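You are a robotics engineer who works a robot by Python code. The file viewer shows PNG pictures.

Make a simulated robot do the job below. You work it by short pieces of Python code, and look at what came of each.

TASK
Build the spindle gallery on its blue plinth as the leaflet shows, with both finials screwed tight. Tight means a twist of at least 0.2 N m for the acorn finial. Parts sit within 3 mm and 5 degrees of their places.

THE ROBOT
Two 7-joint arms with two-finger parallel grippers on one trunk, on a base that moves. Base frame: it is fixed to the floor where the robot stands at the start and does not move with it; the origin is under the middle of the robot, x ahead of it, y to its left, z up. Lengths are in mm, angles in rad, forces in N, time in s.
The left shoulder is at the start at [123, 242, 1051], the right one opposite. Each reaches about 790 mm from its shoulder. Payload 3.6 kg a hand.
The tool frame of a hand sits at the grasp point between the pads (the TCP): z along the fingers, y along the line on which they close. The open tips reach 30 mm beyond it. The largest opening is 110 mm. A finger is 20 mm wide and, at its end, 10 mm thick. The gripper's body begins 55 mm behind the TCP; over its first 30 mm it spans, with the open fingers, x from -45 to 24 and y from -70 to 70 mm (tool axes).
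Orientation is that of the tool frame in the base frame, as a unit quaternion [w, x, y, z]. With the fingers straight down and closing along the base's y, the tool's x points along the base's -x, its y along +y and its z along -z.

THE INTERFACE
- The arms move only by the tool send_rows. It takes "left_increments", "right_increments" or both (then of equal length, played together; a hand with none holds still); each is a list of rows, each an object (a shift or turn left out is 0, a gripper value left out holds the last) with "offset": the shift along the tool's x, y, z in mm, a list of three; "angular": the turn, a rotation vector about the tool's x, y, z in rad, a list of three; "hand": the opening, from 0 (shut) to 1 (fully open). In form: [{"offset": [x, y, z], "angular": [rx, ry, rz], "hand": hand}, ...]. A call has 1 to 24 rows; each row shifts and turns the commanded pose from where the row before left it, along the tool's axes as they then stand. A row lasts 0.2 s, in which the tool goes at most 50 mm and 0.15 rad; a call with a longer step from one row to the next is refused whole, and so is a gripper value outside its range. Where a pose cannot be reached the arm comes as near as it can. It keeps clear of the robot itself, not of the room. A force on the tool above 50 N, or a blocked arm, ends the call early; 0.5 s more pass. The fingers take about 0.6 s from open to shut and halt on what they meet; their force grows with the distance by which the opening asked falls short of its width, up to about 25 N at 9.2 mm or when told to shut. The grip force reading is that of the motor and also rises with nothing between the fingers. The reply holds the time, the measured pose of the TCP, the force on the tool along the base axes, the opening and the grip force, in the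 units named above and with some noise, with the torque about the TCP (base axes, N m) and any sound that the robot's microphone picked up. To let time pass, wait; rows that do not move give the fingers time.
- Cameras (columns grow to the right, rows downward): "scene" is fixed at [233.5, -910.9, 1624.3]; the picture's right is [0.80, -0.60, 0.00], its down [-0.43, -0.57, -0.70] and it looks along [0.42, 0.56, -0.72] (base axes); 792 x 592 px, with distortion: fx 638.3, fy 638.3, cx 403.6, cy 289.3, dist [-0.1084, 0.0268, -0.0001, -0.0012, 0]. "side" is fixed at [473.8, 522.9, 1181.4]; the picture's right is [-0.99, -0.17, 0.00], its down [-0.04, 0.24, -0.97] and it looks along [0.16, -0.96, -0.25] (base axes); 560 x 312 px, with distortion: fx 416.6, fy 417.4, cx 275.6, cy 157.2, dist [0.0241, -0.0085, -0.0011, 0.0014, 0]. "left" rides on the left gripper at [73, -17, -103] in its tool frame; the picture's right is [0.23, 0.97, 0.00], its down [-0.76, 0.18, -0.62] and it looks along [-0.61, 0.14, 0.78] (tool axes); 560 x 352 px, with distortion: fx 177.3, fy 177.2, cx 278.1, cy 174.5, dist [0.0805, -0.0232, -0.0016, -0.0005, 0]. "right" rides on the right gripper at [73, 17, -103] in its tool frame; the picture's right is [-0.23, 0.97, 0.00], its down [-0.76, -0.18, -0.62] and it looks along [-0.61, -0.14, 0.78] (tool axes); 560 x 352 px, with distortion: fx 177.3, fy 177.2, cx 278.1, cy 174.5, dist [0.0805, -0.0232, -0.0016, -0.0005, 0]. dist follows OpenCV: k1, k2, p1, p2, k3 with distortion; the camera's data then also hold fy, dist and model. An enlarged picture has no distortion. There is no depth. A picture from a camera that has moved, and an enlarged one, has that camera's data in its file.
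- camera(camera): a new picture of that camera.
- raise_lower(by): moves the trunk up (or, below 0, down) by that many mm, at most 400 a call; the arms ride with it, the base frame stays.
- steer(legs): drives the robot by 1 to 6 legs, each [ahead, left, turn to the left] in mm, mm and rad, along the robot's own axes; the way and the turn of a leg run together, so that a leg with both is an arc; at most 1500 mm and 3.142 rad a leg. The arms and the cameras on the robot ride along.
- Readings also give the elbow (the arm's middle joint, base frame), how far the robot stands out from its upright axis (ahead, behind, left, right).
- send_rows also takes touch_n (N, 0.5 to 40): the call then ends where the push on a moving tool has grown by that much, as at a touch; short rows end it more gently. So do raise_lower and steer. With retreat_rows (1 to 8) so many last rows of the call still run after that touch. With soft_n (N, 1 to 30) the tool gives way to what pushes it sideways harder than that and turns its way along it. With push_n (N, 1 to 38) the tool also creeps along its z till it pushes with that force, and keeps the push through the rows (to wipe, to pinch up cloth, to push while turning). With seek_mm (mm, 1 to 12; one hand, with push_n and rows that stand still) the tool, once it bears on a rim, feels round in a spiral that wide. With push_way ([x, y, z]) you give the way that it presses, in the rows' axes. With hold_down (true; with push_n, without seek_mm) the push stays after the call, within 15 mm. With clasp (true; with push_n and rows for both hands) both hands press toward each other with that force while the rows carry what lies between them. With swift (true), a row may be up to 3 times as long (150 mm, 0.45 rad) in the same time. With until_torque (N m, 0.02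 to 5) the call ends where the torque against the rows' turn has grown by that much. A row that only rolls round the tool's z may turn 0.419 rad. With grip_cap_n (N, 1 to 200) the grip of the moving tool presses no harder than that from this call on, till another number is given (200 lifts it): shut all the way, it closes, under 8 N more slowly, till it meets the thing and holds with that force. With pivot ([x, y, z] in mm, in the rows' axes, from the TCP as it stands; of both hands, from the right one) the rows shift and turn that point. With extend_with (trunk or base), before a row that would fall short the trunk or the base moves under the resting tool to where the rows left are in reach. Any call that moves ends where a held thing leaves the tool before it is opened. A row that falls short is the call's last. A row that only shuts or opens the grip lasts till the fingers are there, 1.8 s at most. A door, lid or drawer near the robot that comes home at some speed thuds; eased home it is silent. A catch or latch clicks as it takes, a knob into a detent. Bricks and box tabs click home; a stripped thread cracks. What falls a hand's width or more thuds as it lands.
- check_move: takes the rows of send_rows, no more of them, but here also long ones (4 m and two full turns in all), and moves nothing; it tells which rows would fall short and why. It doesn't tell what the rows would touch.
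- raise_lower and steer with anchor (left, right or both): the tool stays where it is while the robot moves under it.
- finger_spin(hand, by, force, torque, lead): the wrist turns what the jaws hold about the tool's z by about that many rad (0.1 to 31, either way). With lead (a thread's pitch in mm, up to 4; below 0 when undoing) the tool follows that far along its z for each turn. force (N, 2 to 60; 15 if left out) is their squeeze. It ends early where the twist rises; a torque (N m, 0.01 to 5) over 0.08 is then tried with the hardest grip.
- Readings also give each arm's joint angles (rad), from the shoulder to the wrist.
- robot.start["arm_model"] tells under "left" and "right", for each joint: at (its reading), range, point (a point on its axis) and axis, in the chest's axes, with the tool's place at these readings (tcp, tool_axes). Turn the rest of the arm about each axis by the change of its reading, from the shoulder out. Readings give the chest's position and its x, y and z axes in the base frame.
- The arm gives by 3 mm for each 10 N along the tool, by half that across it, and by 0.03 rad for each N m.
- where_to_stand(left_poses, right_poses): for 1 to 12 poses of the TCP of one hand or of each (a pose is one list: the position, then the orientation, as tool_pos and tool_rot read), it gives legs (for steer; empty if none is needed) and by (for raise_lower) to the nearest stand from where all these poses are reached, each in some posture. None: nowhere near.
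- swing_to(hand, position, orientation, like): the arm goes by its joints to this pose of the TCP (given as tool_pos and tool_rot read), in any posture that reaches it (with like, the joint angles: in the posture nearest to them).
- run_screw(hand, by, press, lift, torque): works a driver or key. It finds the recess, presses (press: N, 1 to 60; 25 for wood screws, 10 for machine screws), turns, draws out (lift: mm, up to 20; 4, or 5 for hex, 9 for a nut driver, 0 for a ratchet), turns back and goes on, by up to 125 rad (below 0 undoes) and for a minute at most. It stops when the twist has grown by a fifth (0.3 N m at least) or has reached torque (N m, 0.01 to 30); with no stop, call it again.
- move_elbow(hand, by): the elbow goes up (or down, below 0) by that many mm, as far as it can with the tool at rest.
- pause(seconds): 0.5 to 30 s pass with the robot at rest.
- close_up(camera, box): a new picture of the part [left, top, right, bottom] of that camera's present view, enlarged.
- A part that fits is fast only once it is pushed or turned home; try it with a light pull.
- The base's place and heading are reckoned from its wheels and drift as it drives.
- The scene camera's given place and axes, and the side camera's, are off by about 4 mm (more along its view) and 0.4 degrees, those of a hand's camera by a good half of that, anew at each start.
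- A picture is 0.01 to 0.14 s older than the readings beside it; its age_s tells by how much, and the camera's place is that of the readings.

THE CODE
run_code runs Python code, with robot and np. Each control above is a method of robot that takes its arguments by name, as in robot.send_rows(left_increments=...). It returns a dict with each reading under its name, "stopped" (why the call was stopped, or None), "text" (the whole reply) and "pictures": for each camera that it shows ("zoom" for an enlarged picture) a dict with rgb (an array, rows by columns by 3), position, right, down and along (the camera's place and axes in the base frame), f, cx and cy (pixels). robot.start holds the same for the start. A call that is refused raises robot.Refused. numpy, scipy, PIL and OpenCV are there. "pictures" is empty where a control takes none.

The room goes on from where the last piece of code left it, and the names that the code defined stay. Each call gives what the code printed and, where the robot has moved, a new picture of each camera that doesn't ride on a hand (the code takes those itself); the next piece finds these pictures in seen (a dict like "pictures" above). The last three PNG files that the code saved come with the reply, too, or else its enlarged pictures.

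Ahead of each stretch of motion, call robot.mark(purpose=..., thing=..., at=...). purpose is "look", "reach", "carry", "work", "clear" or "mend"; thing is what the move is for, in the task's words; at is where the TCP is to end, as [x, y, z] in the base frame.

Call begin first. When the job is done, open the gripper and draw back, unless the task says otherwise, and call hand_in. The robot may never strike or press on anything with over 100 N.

Request:
begin()

```text
The code runs in /workdir/runs/start0.
time_s: 0.0
left_tool_pos: [410.1, -35.6, 1139.1]
left_tool_rot: [-0.001, 0.0, 1.0, -0.001]
left_force: [-0.2, 0.6, -0.3]
left_torque: [0.0, -0.02, 0.01]
left_opening: 110.0
left_grasp_force: 0.0
left_joint angles: [2.581, 0.087, -1.506, 1.457, -1.627, 2.18, -2.443]
left_elbow: [357.1, 241.2, 1260.0]
right_tool_pos: [325.2, -467.5, 1050.4]
right_tool_rot: [0.0, 0.0, 1.0, 0.0]
right_force: [0.2, -0.4, -1.0]
right_torque: [-0.01, 0.02, -0.01]
right_opening: 110.1
right_grasp_force: 0.1
right_joint angles: [0.752, 2.492, -0.461, 2.068, 2.861, -1.634, 0.466]
right_elbow: [38.1, -443.1, 1277.1]
trunk travel left (down, up): [-170.0, 593.0]
robot x, y, heading: [1.6, 1.5, 0.003]
stands out: [469.0, 270.0, 306.0, 538.0]
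chest position: [103.7, 0.9, 1056.3]
chest axes: [[0.9576, 0.0001, -0.288], [0.0, 1.0, 0.0002], [0.288, -0.0002, 0.9576]]
at 0 s; pictures: scene, side
```

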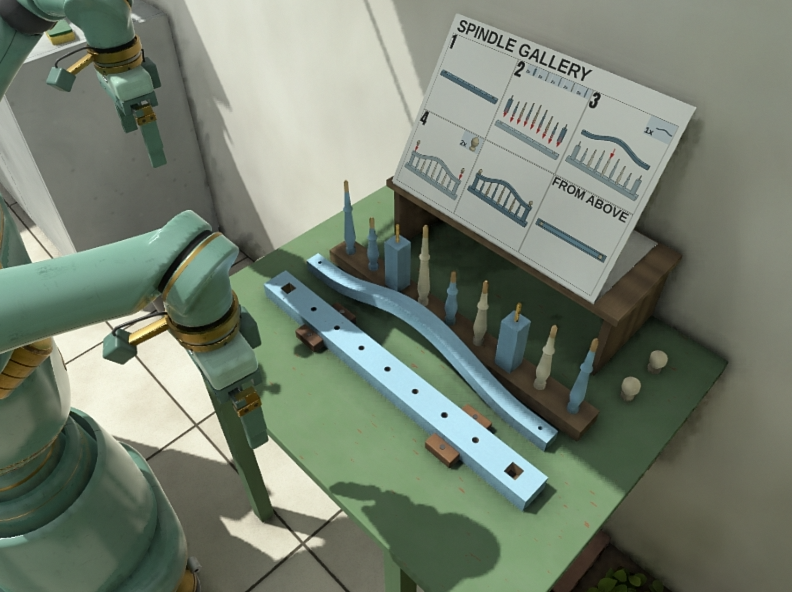

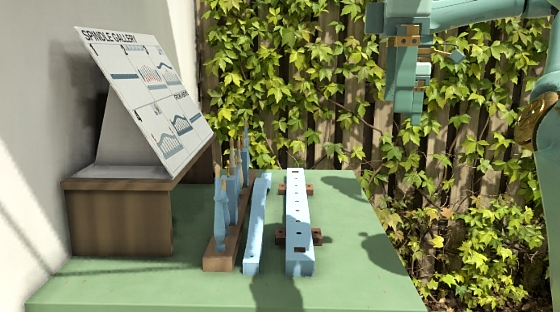

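```python
print(robot.start.keys())
from PIL import Image
import cv2
def save(p,name):
    Image.fromarray(p['rgb']).save(name)
r=robot.close_up(camera='scene',box=[390,0,710,310])
print(r['text']); p=r['pictures']['zoom']; print({k:(v if k!='rgb' else v.shape) for k,v in p.items()})
save(p,'a.png')
r=robot.close_up(camera='scene',box=[480,50,612,170]); save(r['pictures']['zoom'],'b.png')
r=robot.close_up(camera='scene',box=[395,105,545,235]); save(r['pictures']['zoom'],'c.png')
print(robot.start['arm_model'])
```

```text
dict_keys(['stopped', 'text', 'time_s', 'left_tool_pos', 'left_tool_rot', 'left_force', 'left_torque', 'left_opening', 'left_grasp_force', 'left_joint angles', 'left_elbow', 'right_tool_pos', 'right_tool_rot', 'right_force', 'right_torque', 'right_opening', 'right_grasp_force', 'right_joint angles', 'right_elbow', 'trunk travel left (down, up)', 'robot x, y, heading', 'stands out', 'chest position', 'chest axes', 'pictures', 'arm_model'])
1.81 times; it has an f, cx and cy of its own
{'position': array([ 233.5, -910.9, 1624.3]), 'right': array([ 0.7991, -0.6012,  0.    ]), 'down': array([-0.4299, -0.5714, -0.6991]), 'along': array([ 0.4203,  0.5586, -0.7151]), 'f': 1154.9, 'cx': 117.2, 'cy': 549.0, 'age_s': 0.045, 'rgb': (588, 792, 3)}
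{'left': {'at': [2.58117, 0.08744, -1.50622, 1.45822, -1.62752, 2.18009, -2.44416], 'range': [[-1.15192, 2.96706], [-0.40143, 2.56563], [-2.56563, 2.56563], [0.03491, 2.51327], [-2.86234, 2.86234], [-2.86234, 2.86234], [-3.00197, 3.00197]], 'point': [[19.4, 173.9, 0.1], [19.4, 241.9, 0.1], [68.9, 250.1, 79.1], [184.2, 240.2, 266.6], [204.3, 155.9, 309.4], [214.3, -35.6, 349.0], [230.1, -35.7, 296.3]], 'axis': [[-0.0001, -1.0, 0.0002], [-0.8473, 0.0002, 0.5311], [-0.5291, -0.0874, -0.844], [0.8485, -0.0645, -0.5252], [-0.051, 0.978, -0.2025], [0.3882, 0.664, 0.639], [-0.2882, 0.0002, 0.9576]], 'slides': [False, False, False, False, False, False, False], 'tcp': [269.0, -35.7, 167.1], 'tool_axes': [[-0.9576, -0.0004, -0.2882], [-0.0003, 1.0, -0.0003], [0.2882, -0.0002, -0.9576]]}, 'right': {'at': [0.75154, 2.49233, -0.46094, 2.06769, 2.8599, -1.63433, 0.4667], 'range': [[-1.15192, 2.96706], [-0.40143, 2.56563], [-2.56563, 2.56563], [0.03491, 2.51327], [-2.86234, 2.86234], [-2.86234, 2.86234], [-3.00197, 3.00197]], 'point': [[19.4, -173.5, 0.2], [19.4, -241.5, 0.2], [-31.6, -298.1, 54.6], [-126.0, -440.4, 193.8], [-36.5, -463.0, 222.6], [158.5, -467.5, 239.9], [174.3, -467.5, 187.2]], 'axis': [[-0.0001, -1.0, 0.0002], [-0.7302, -0.0001, -0.6832], [-0.5442, -0.6044, 0.5818], [-0.0452, 0.7136, 0.6991], [0.9958, -0.0233, 0.0881], [0.5166, -0.7737, -0.3667], [0.2881, -0.0003, -0.9576]], 'slides': [False, False, False, False, False, False, False], 'tcp': [213.2, -467.6, 57.9], 'tool_axes': [[-0.9576, 0.0007, -0.2881], [0.0008, 1.0, -0.0001], [0.2881, -0.0003, -0.9576]]}}
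at 0 s; pictures: a.png, b.png, c.png
```

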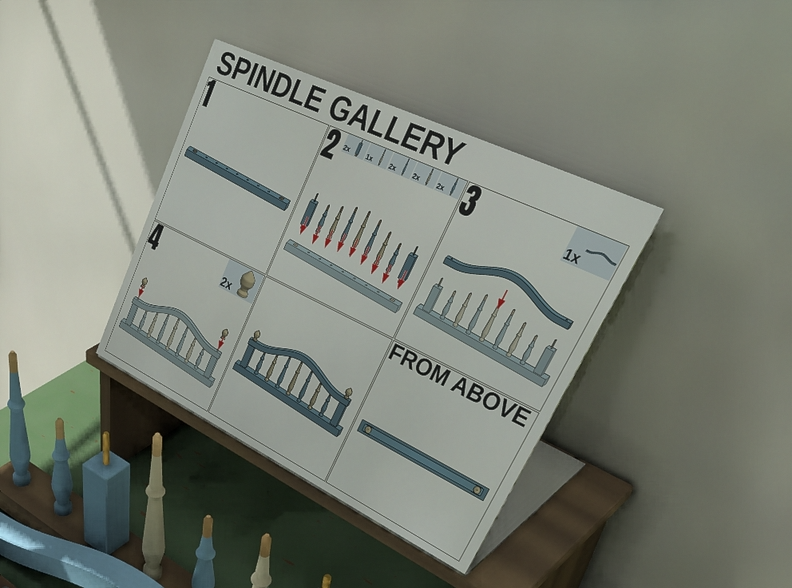

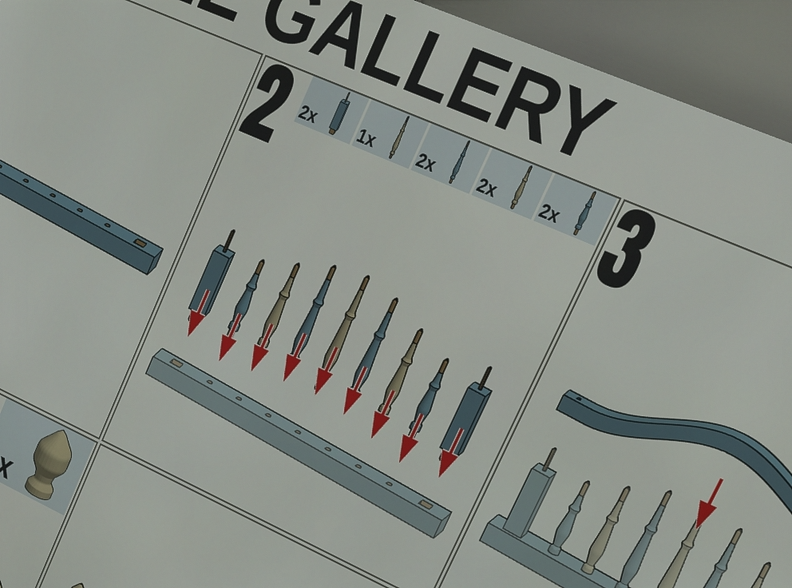

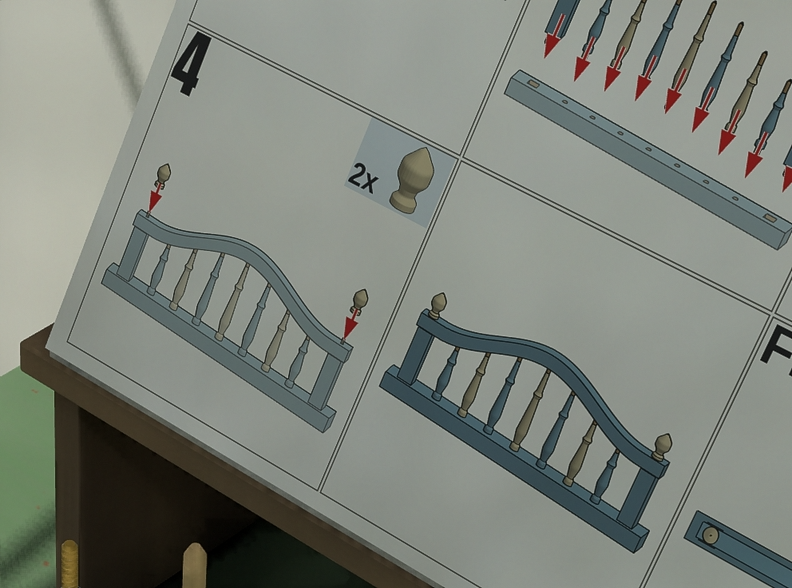

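```python
Z={}
def zoom(cam,box,name):
    r=robot.close_up(camera=cam,box=box); p=r['pictures']['zoom']; Z[name]=p; save(p,name+'.png'); return p
zoom('scene',[250,160,450,360],'s1')
zoom('scene',[390,220,620,450],'s2')
zoom('scene',[470,320,690,520],'s3')
```

```text
at 0 s; pictures: s1.png, s2.png, s3.png
```

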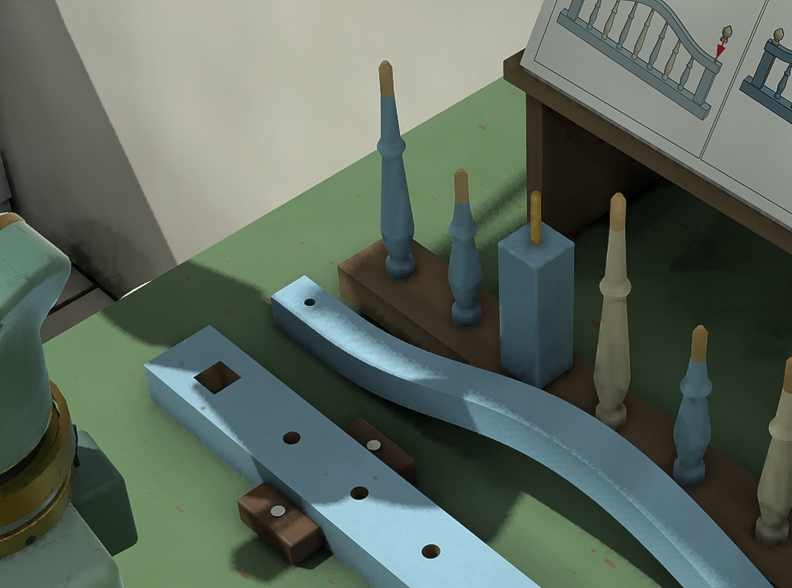

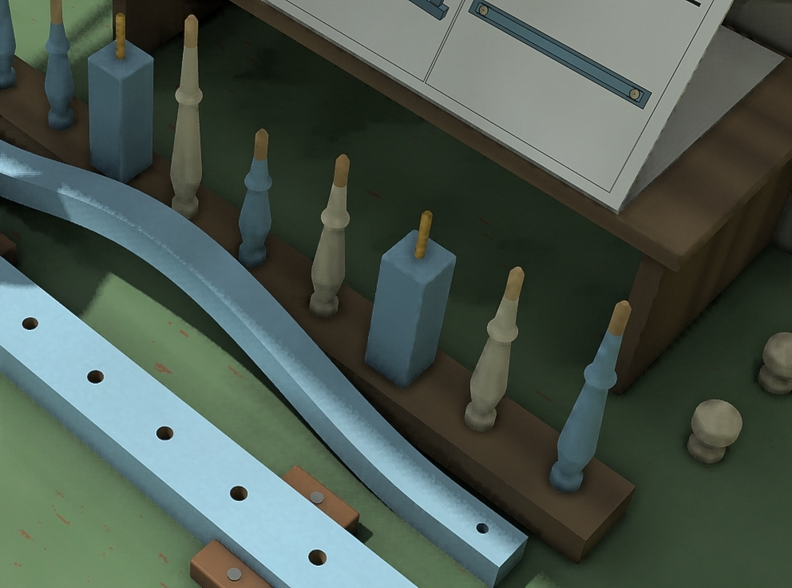

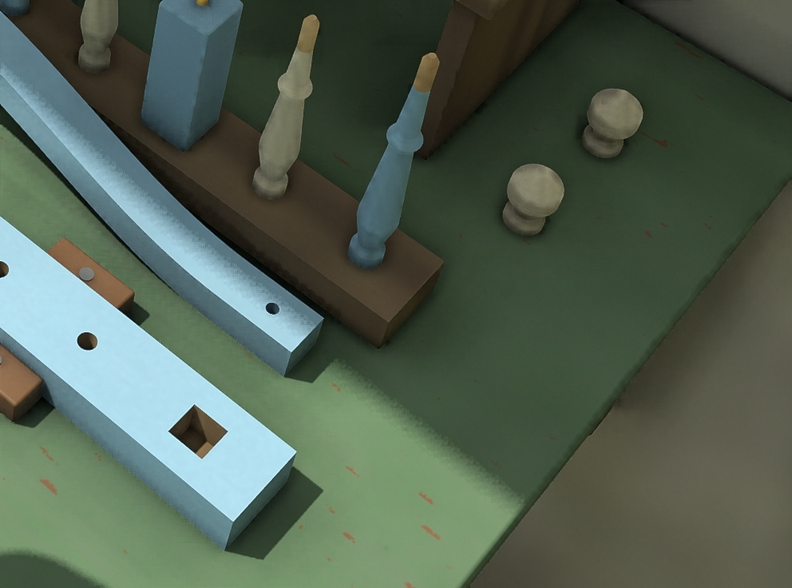

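```python
zoom('side',[180,110,350,290],'d1')
zoom('scene',[540,80,690,270],'s4')
zoom('scene',[600,330,690,420],'s5')
```

```text
at 0 s; pictures: d1.png, s4.png, s5.png
```

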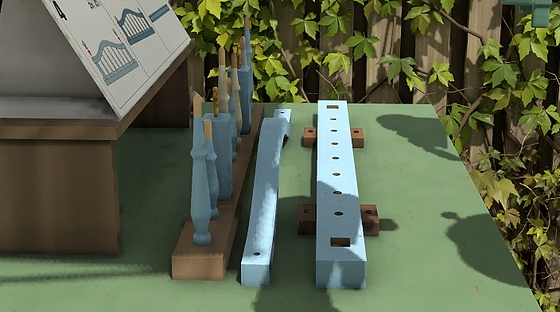

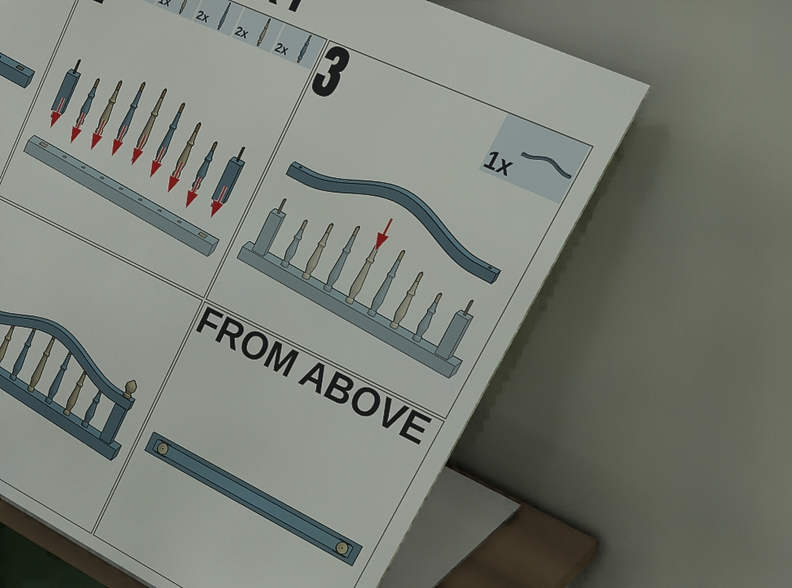

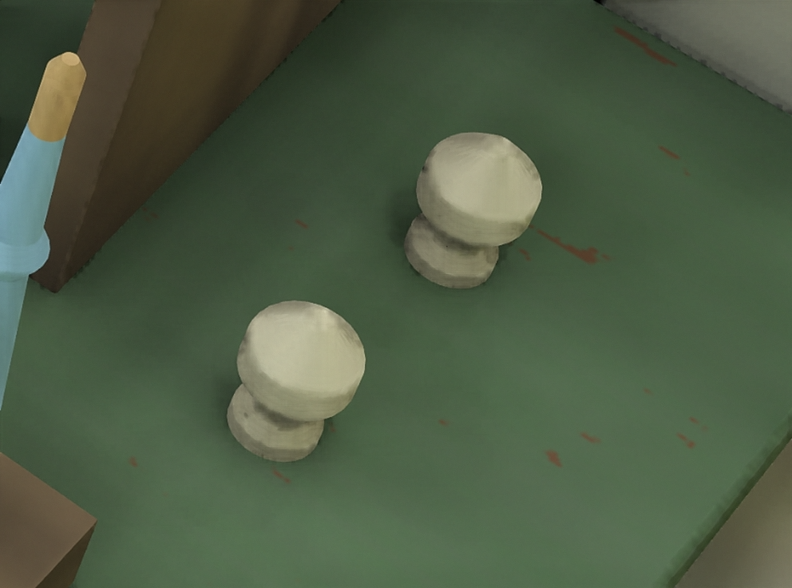

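```python
for c in ['left','right']:
    r=robot.camera(camera=c); p=r['pictures'][c]; Z[c+'0']=p; save(p,c+'0.png'); print({k:(v if k!='rgb' else v.shape) for k,v in p.items()})
```

```text
{'position': array([ 336.7,  -53.3, 1241.9]), 'right': array([-2.287e-01,  9.735e-01,  4.000e-04]), 'down': array([0.7615, 0.1787, 0.623 ]), 'along': array([ 0.6064,  0.1428, -0.7822]), 'f': 177.3, 'cx': 278.1, 'cy': 174.5, 'fy': 177.2, 'dist': array([ 0.0805, -0.0232, -0.0016, -0.0005,  0.    ]), 'model': 'radial', 'age_s': 0.018, 'rgb': (352, 560, 3)}
{'position': array([ 251.2, -452.7, 1150.8]), 'right': array([ 2.282e-01,  9.736e-01, -8.000e-04]), 'down': array([ 0.7618, -0.1781,  0.6228]), 'along': array([ 0.6062, -0.1427, -0.7824]), 'f': 177.3, 'cx': 278.1, 'cy': 174.5, 'fy': 177.2, 'dist': array([ 0.0805, -0.0232, -0.0016, -0.0005,  0.    ]), 'model': 'radial', 'age_s': 0.036, 'rgb': (352, 560, 3)}
at 0 s; pictures: left0.png, right0.png
```

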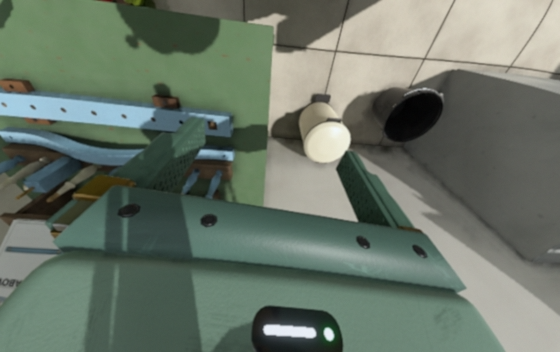

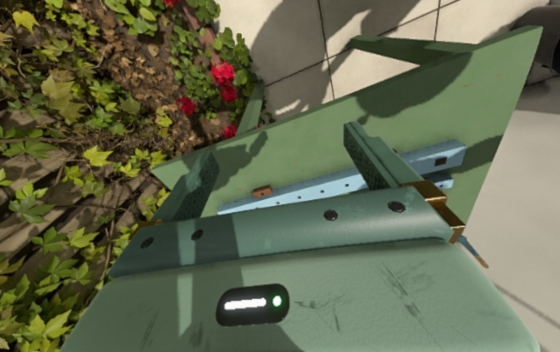

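```python
def ray(p,u,v):
    fy=p.get('fy',p['f'])
    if 'dist' in p and p['dist'] is not None:
        K=np.array([[p['f'],0,p['cx']],[0,fy,p['cy']],[0,0,1.]])
        x,y=cv2.undistortPointsIter(np.array([[[u,v]]],float),K,np.array(p['dist'],float),None,None,(3,100,1e-9))[0,0]
    else:
        x=(u-p['cx'])/p['f']; y=(v-p['cy'])/fy
    d=np.array(p['right'])*x+np.array(p['down'])*y+np.array(p['along'])
    return np.array(p['position'],float),d/np.linalg.norm(d)
def proj(p,X):
    X=np.atleast_2d(np.array(X,float))-p['position']
    c=np.stack([X@p['right'],X@p['down'],X@p['along']],1)
    fy=p.get('fy',p['f'])
    K=np.array([[p['f'],0,p['cx']],[0,fy,p['cy']],[0,0,1.]])
    d=np.array(p['dist'],float) if p.get('dist') is not None else np.zeros(5)
    return cv2.projectPoints(c,np.zeros(3),np.zeros(3),K,d)[0][:,0]
def onz(p,u,v,z):
    o,d=ray(p,u,v); return o+d*(z-o[2])/d[2]
def tri(*obs):
    A=np.zeros((3,3));b=np.zeros(3);R=[]
    for p,u,v in obs:
        o,d=ray(p,u,v);M=np.eye(3)-np.outer(d,d);A+=M;b+=M@o;R.append((o,M))
    X=np.linalg.solve(A,b)
    return X,[round(float(np.linalg.norm(M@(X-o))),2) for o,M in R]
np.set_printoptions(precision=2,suppress=True,linewidth=160)
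def big(name,k=2):
    im=Image.fromarray(Z[name]['rgb']); im.resize((im.width*k,im.height*k),Image.BICUBIC).save(name+'.png')
zoom('side',[235,225,328,277],'d2');big('d2')
zoom('side',[235,160,328,212],'d3');big('d3')
zoom('side',[190,120,283,172],'d4');big('d4')
for n in ['d2','d3','d4']: print(Z[n]['f'],Z[n]['cx'],Z[n]['cy'],Z[n]['rgb'].shape)
```

```text
2503.2 244.8 -406.2 (312, 560, 3)
2503.2 244.6 -17.0 (312, 560, 3)
2503.2 514.9 222.8 (312, 560, 3)
at 0 s; pictures: d2.png, d3.png, d4.png
```

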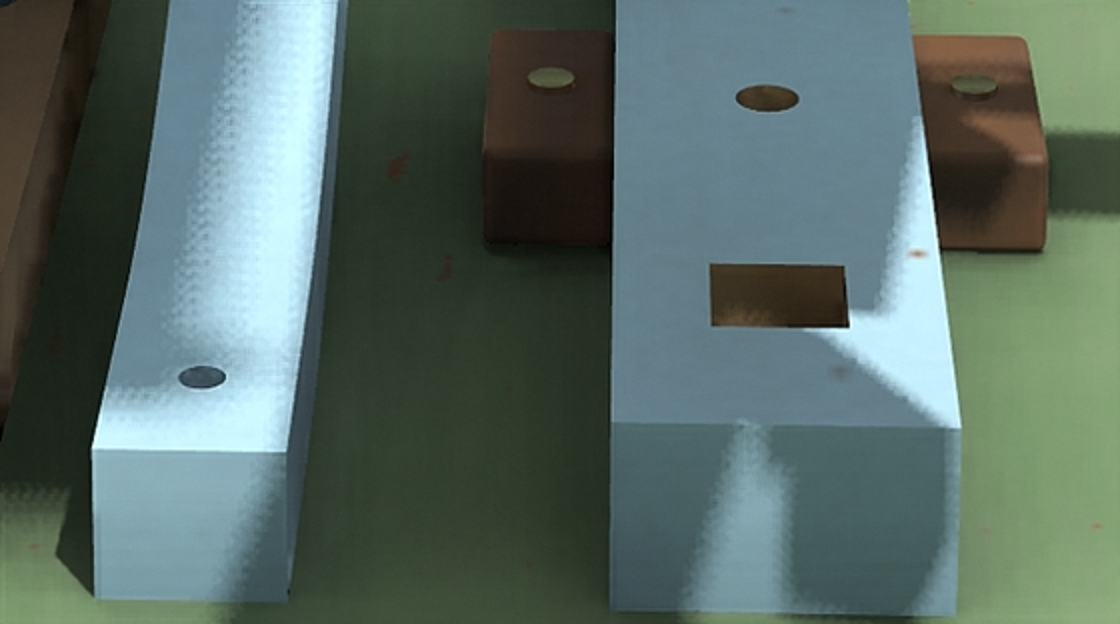

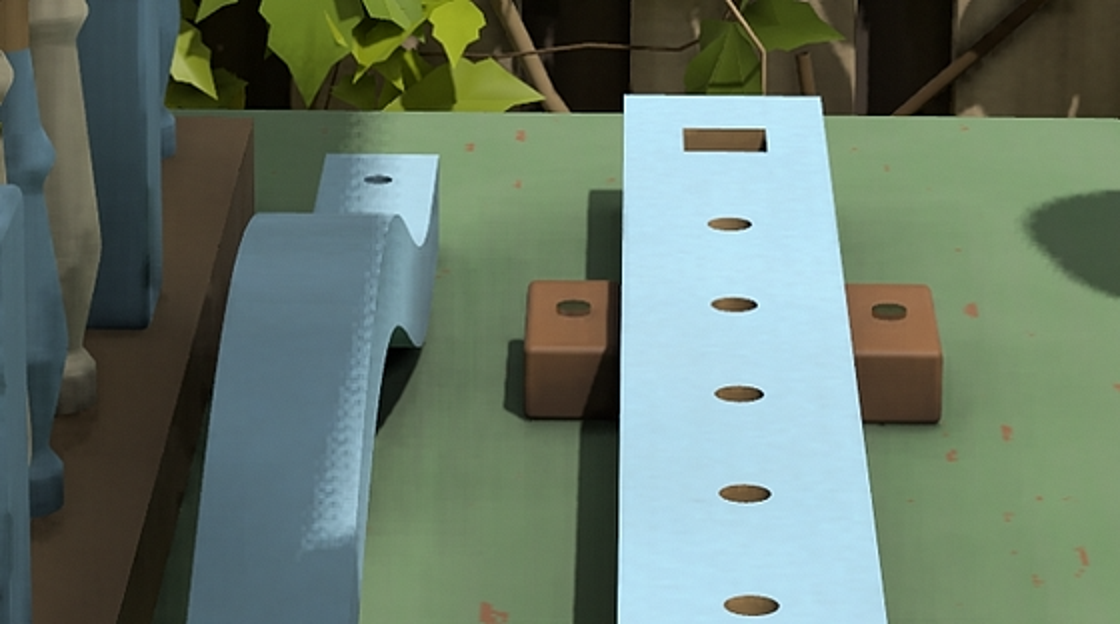

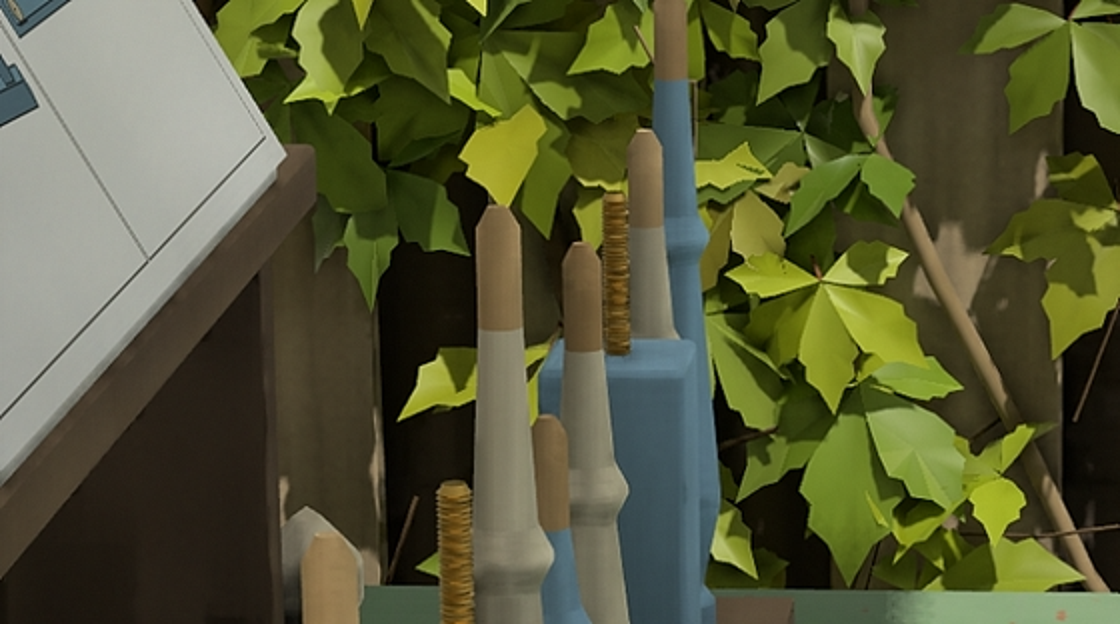

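```python
zoom('scene',[255,245,387,343],'s6')
zoom('scene',[335,325,467,423],'s7')
zoom('scene',[440,415,572,513],'s8')
```

```text
at 0 s; pictures: s6.png, s7.png, s8.png
```

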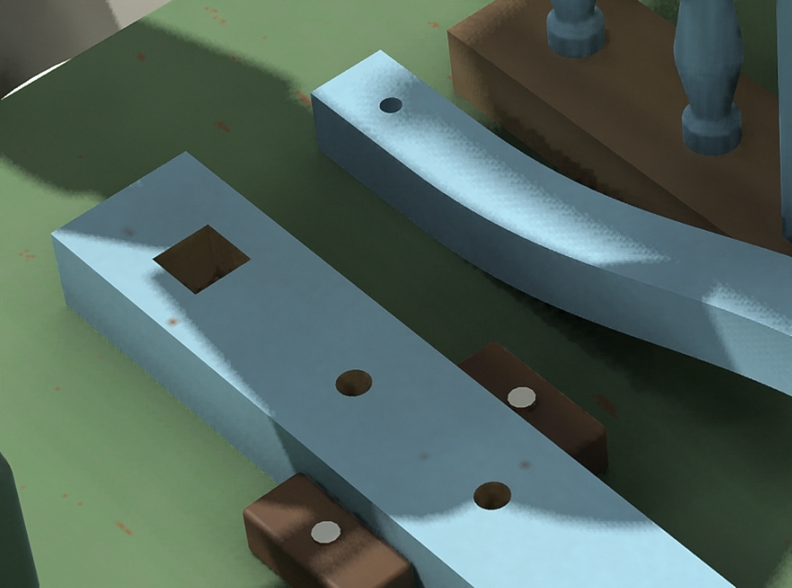

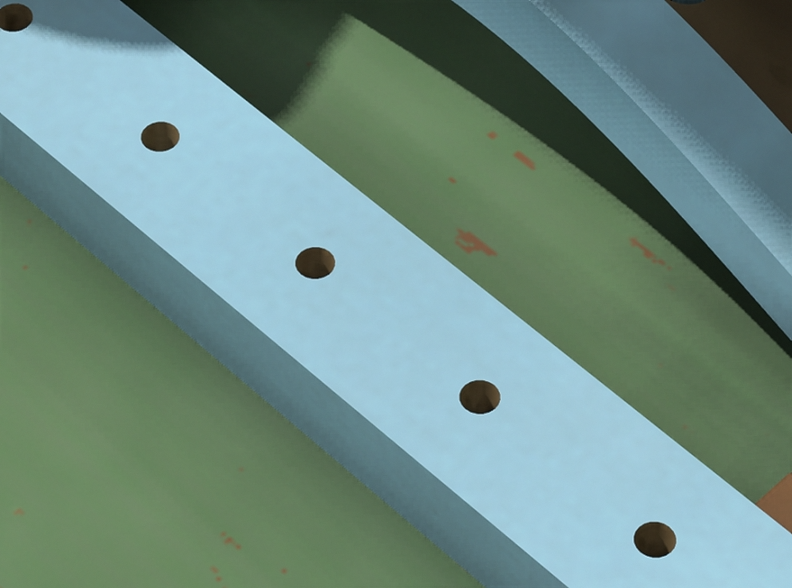

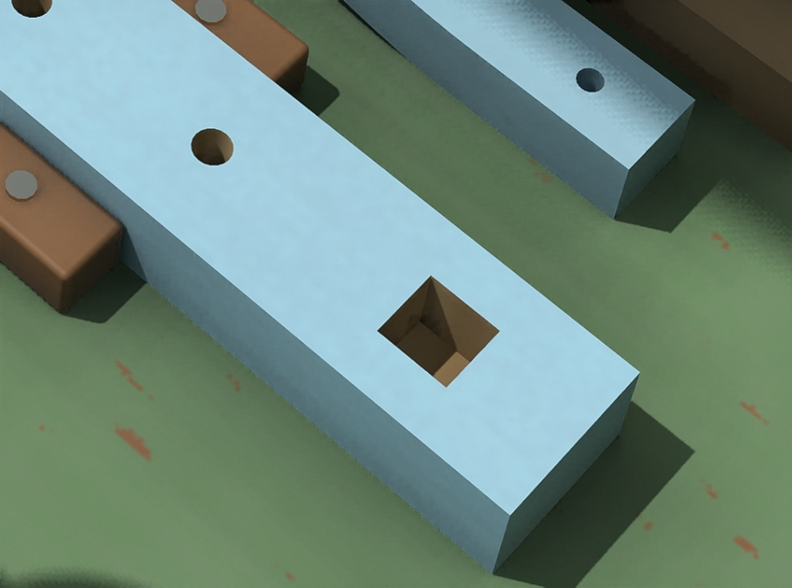

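```python
def h(U,V,k=2): return ((U+.5)/k-.5,(V+.5)/k-.5)
F={ # name: [(pic,u,v),...]
'pl_L_far':[('s6',186,152),('d2',*h(611,423))],
'pl_L_near':[('s6',51,233),('d2',*h(960,428))],
'pl_L_near_b':[('s6',66,305),('d2',*h(956,615))],
'sqL_a':[('s6',208,224.5),('d2',*h(711,326))],
'sqL_b':[('s6',153,259),('d2',*h(849,328))],
'sqL_c':[('s6',195,294),('d2',*h(845,266))],
'sqL_d':[('s6',250,259),('d2',*h(710,264))],
'h1':[('s6',353.5,382.5),('d2',*h(767,98))],
'h3':[('s7',160,136),('d3',*h(751.5,605.5))],
'h4':[('s7',315,262.5),('d3',*h(745,493.5))],
'h5':[('s7',479.5,396.5),('d3',*h(739,394))],
'h6':[('s7',654.5,539.5),('d3',*h(734,304))],
'h7':[('s8',212,146.5),('d3',*h(729.5,224))],
'sqR_a':[('s8',431,276),('d3',*h(683,151))],
'sqR_b':[('s8',377.5,331),('d3',*h(767,152))],
'sqR_c':[('s8',446,387),('d3',*h(766,129))],
'sqR_d':[('s8',499.5,331),('d3',*h(683,128))],
'pl_R_far':[('s8',639.5,373),('d3',*h(624,94.5))],
'pl_R_near':[('s8',510.5,516),('d3',*h(821,97))],
'rl_L_far':[('s6',380,50),('d2',*h(92,449))],
'rl_L_near':[('s6',311,93),('d2',*h(287,452))],
'rl_L_near_b':[('s6',317,151),('d2',*h(288,601))],
'rl_hL':[('s6',391,105),('d2',*h(202,377))],
'rl_hR':[('s8',590,80),('d3',*h(378,179.5))],
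'rl_R_far':[('s8',694.5,100),('d3',*h(326,154))],
'rl_R_near':[('s8',629,169),('d3',*h(439.5,155))],
'nailLf':[('s6',521.5,397),('d2',*h(551,77))],
'nailLn':[('s6',325.5,531.5),('d2',*h(974,84))],
'nailRf':[('s8',211,9),('d3',*h(573.5,306))],
'nailRn':[('s8',21,184),('d3',*h(889,310))],
}
P={}
for k,o in F.items():
    X,e=tri(*[(Z[n],u,v) for n,u,v in o]);P[k]=X;print(k,X,e)
zoom('scene',[320,170,452,268],'s9')
zoom('scene',[400,235,532,333],'s10')
zoom('scene',[490,295,622,393],'s11')
```

```text
pl_L_far [ 562.69 -124.04  829.86] [2.77, 2.77]
pl_L_near [ 513.34 -130.89  830.14] [2.45, 2.45]
pl_L_near_b [ 513.06 -131.24  800.04] [2.63, 2.63]
sqL_a [ 552.25 -155.43  830.23] [2.64, 2.64]
sqL_b [ 532.02 -158.41  830.26] [2.46, 2.46]
sqL_c [ 534.65 -178.34  830.37] [2.4, 2.4]
sqL_d [ 554.89 -175.36  830.32] [2.65, 2.65]
h1 [ 553.18 -235.96  830.62] [2.49, 2.49]
h3 [ 569.84 -354.52  830.84] [2.2, 2.2]
h4 [ 578.16 -413.87  830.93] [2.15, 2.15]
h5 [ 586.51 -473.12  831.  ] [2.08, 2.08]
h6 [ 594.77 -532.54  831.2 ] [2.05, 2.05]
h7 [ 603.18 -591.71  831.31] [1.81, 1.81]
sqR_a [ 621.68 -649.51  831.31] [1.84, 1.84]
sqR_b [ 601.39 -652.37  831.33] [1.67, 1.67]
sqR_c [ 604.1  -672.47  831.39] [1.49, 1.49]
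sqR_d [ 624.44 -669.67  831.34] [1.71, 1.71]
pl_R_far [ 643.12 -697.06  831.41] [1.82, 1.82]
pl_R_near [ 593.64 -704.2   831.34] [1.44, 1.44]
rl_L_far [ 636.68 -113.92  824.05] [3.18, 3.18]
rl_L_near [ 609.04 -118.17  824.02] [2.88, 2.88]
rl_L_near_b [ 608.65 -118.19  799.88] [3.4, 3.4]
rl_hL [ 625.93 -137.67  824.23] [3.0, 3.0]
rl_hR [ 694.59 -631.97  825.36] [2.02, 2.02]
rl_R_far [ 711.5  -651.67  825.21] [2.1, 2.1]
rl_R_near [ 683.73 -655.68  825.38] [1.75, 1.75]
nailLf [ 592.97 -260.63  820.16] [2.61, 2.61]
nailLn [ 521.64 -270.64  820.12] [2.23, 2.23]
nailRf [ 634.72 -557.08  820.55] [1.95, 1.95]
nailRn [ 563.4  -566.99  820.51] [1.71, 1.71]
at 0 s; pictures: s9.png, s10.png, s11.png
```

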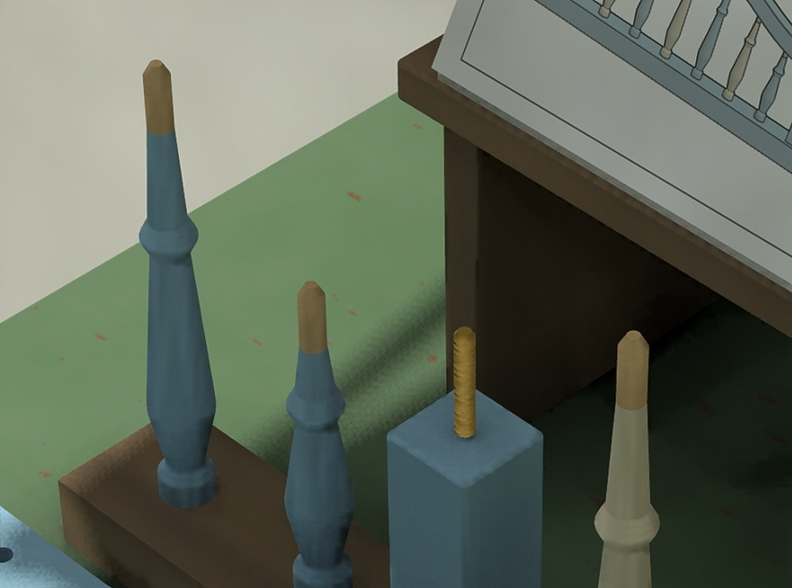

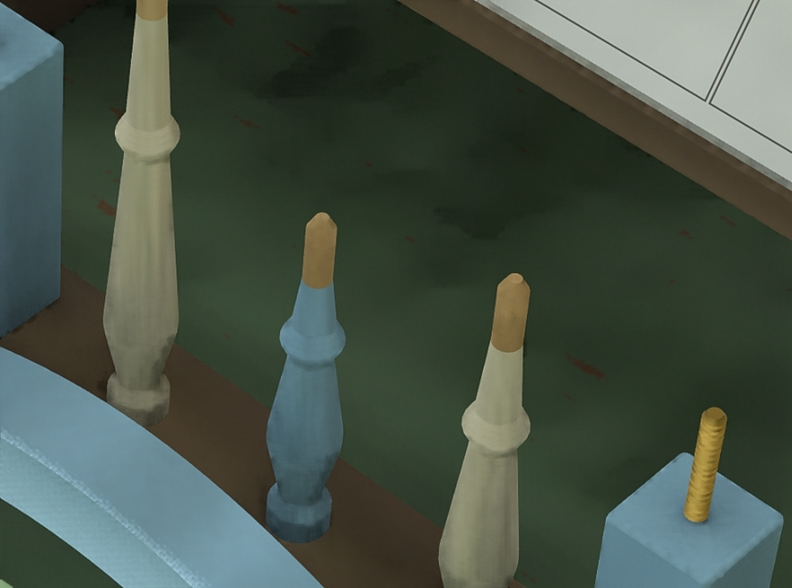

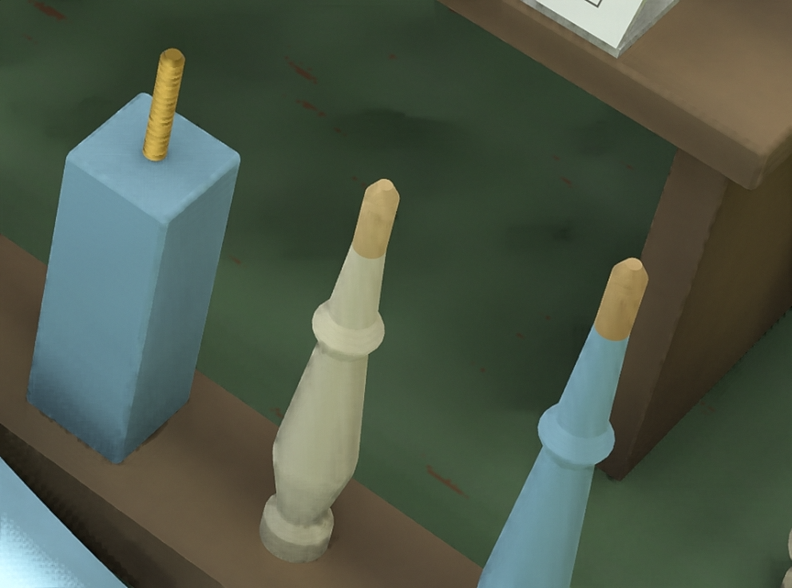

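```python
zoom('scene',[185,365,317,463],'g1')
zoom('scene',[85,85,217,183],'g2')
zoom('side',[360,70,467,130],'g3');big('g3')
```

```text
at 0 s; pictures: g1.png, g2.png, g3.png
```

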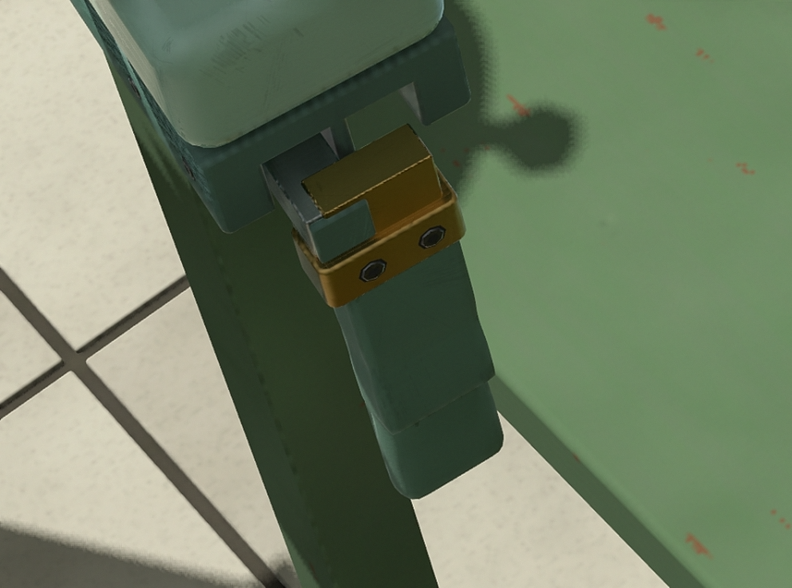

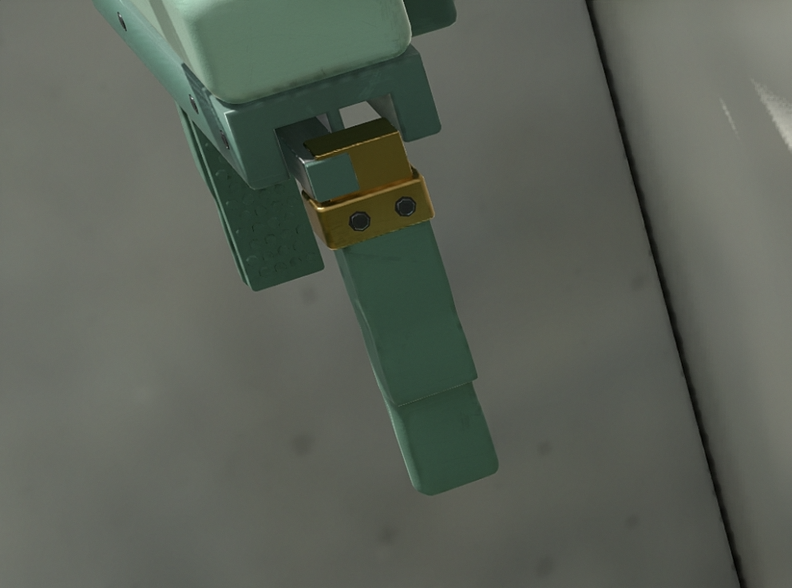

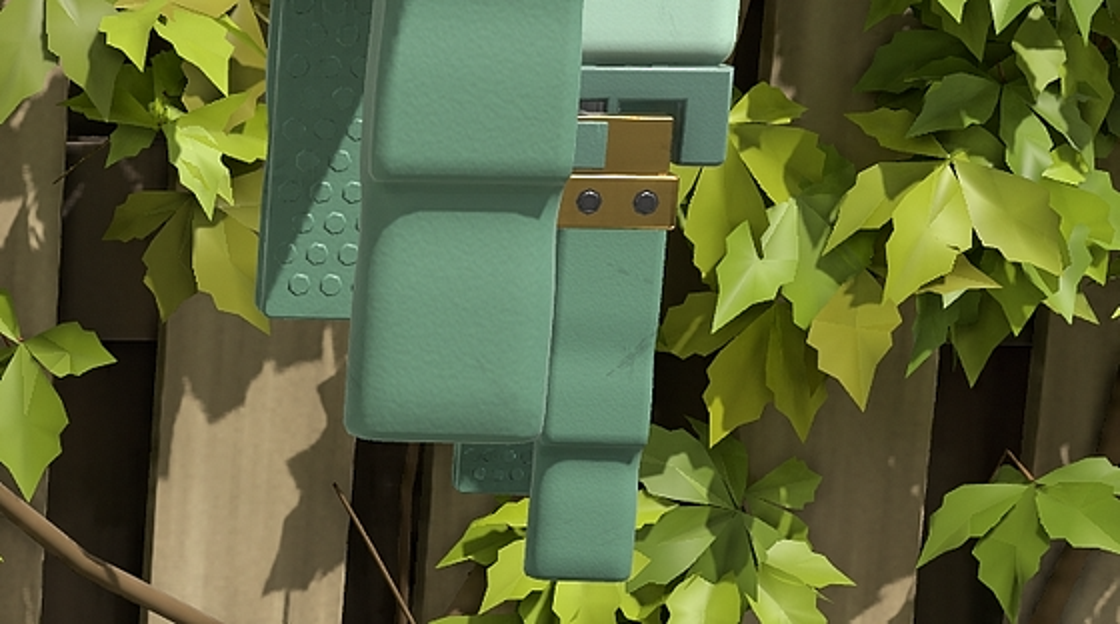

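```python
zoom('side',[170,160,277,220],'d5');big('d5')
zoom('side',[170,215,277,275],'d6');big('d6')
zoom('side',[190,105,283,157],'d7');big('d7')
```

```text
at 0 s; pictures: d5.png, d6.png, d7.png
```

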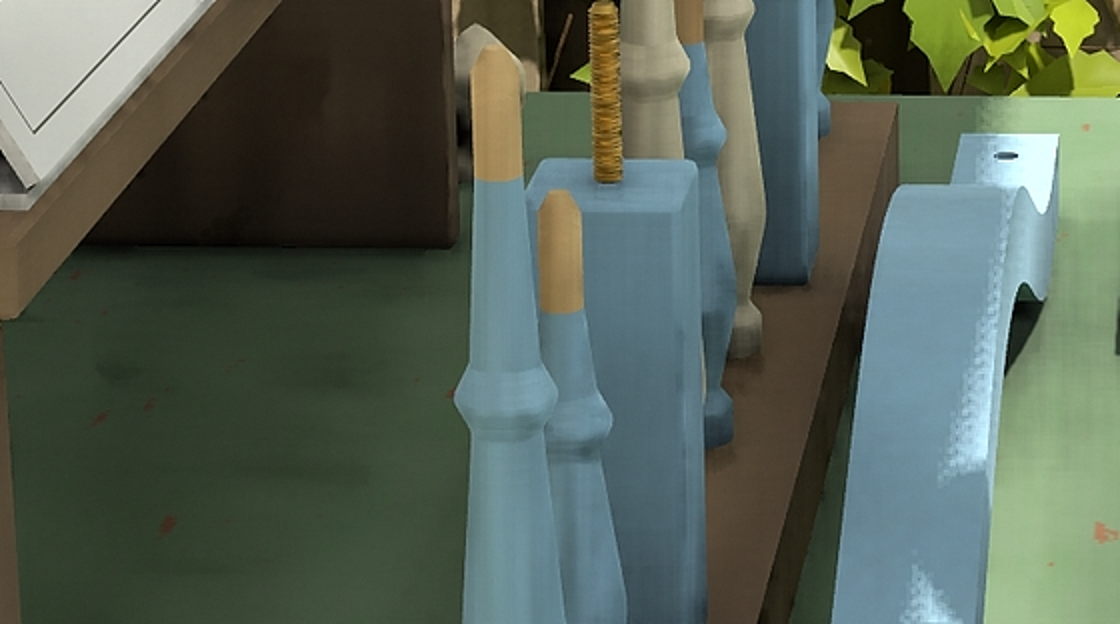

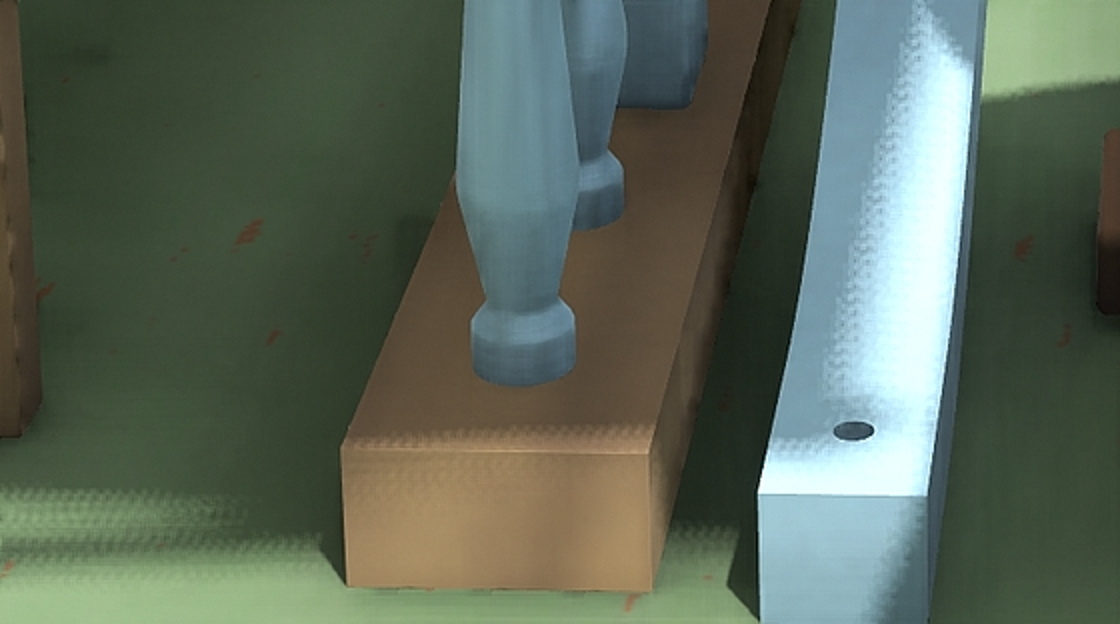

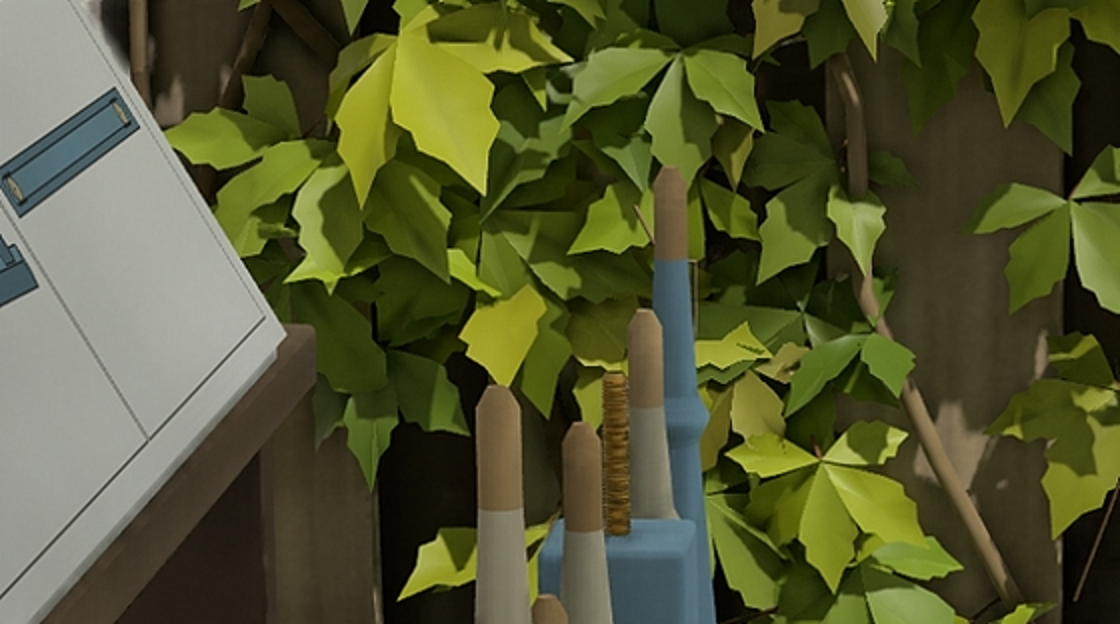

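```python
zoom('left',[0,55,130,137],'l1');big('l1')
zoom('left',[135,85,255,160],'l2');big('l2')
zoom('right',[210,140,480,240],'r1');big('r1')
r=robot.camera(camera='right');print(r.keys());print(r['text'])
```

```text
dict_keys(['stopped', 'text', 'taken', 'pictures'])
taken
at 0 s; pictures: l1.png, l2.png, r1.png
```

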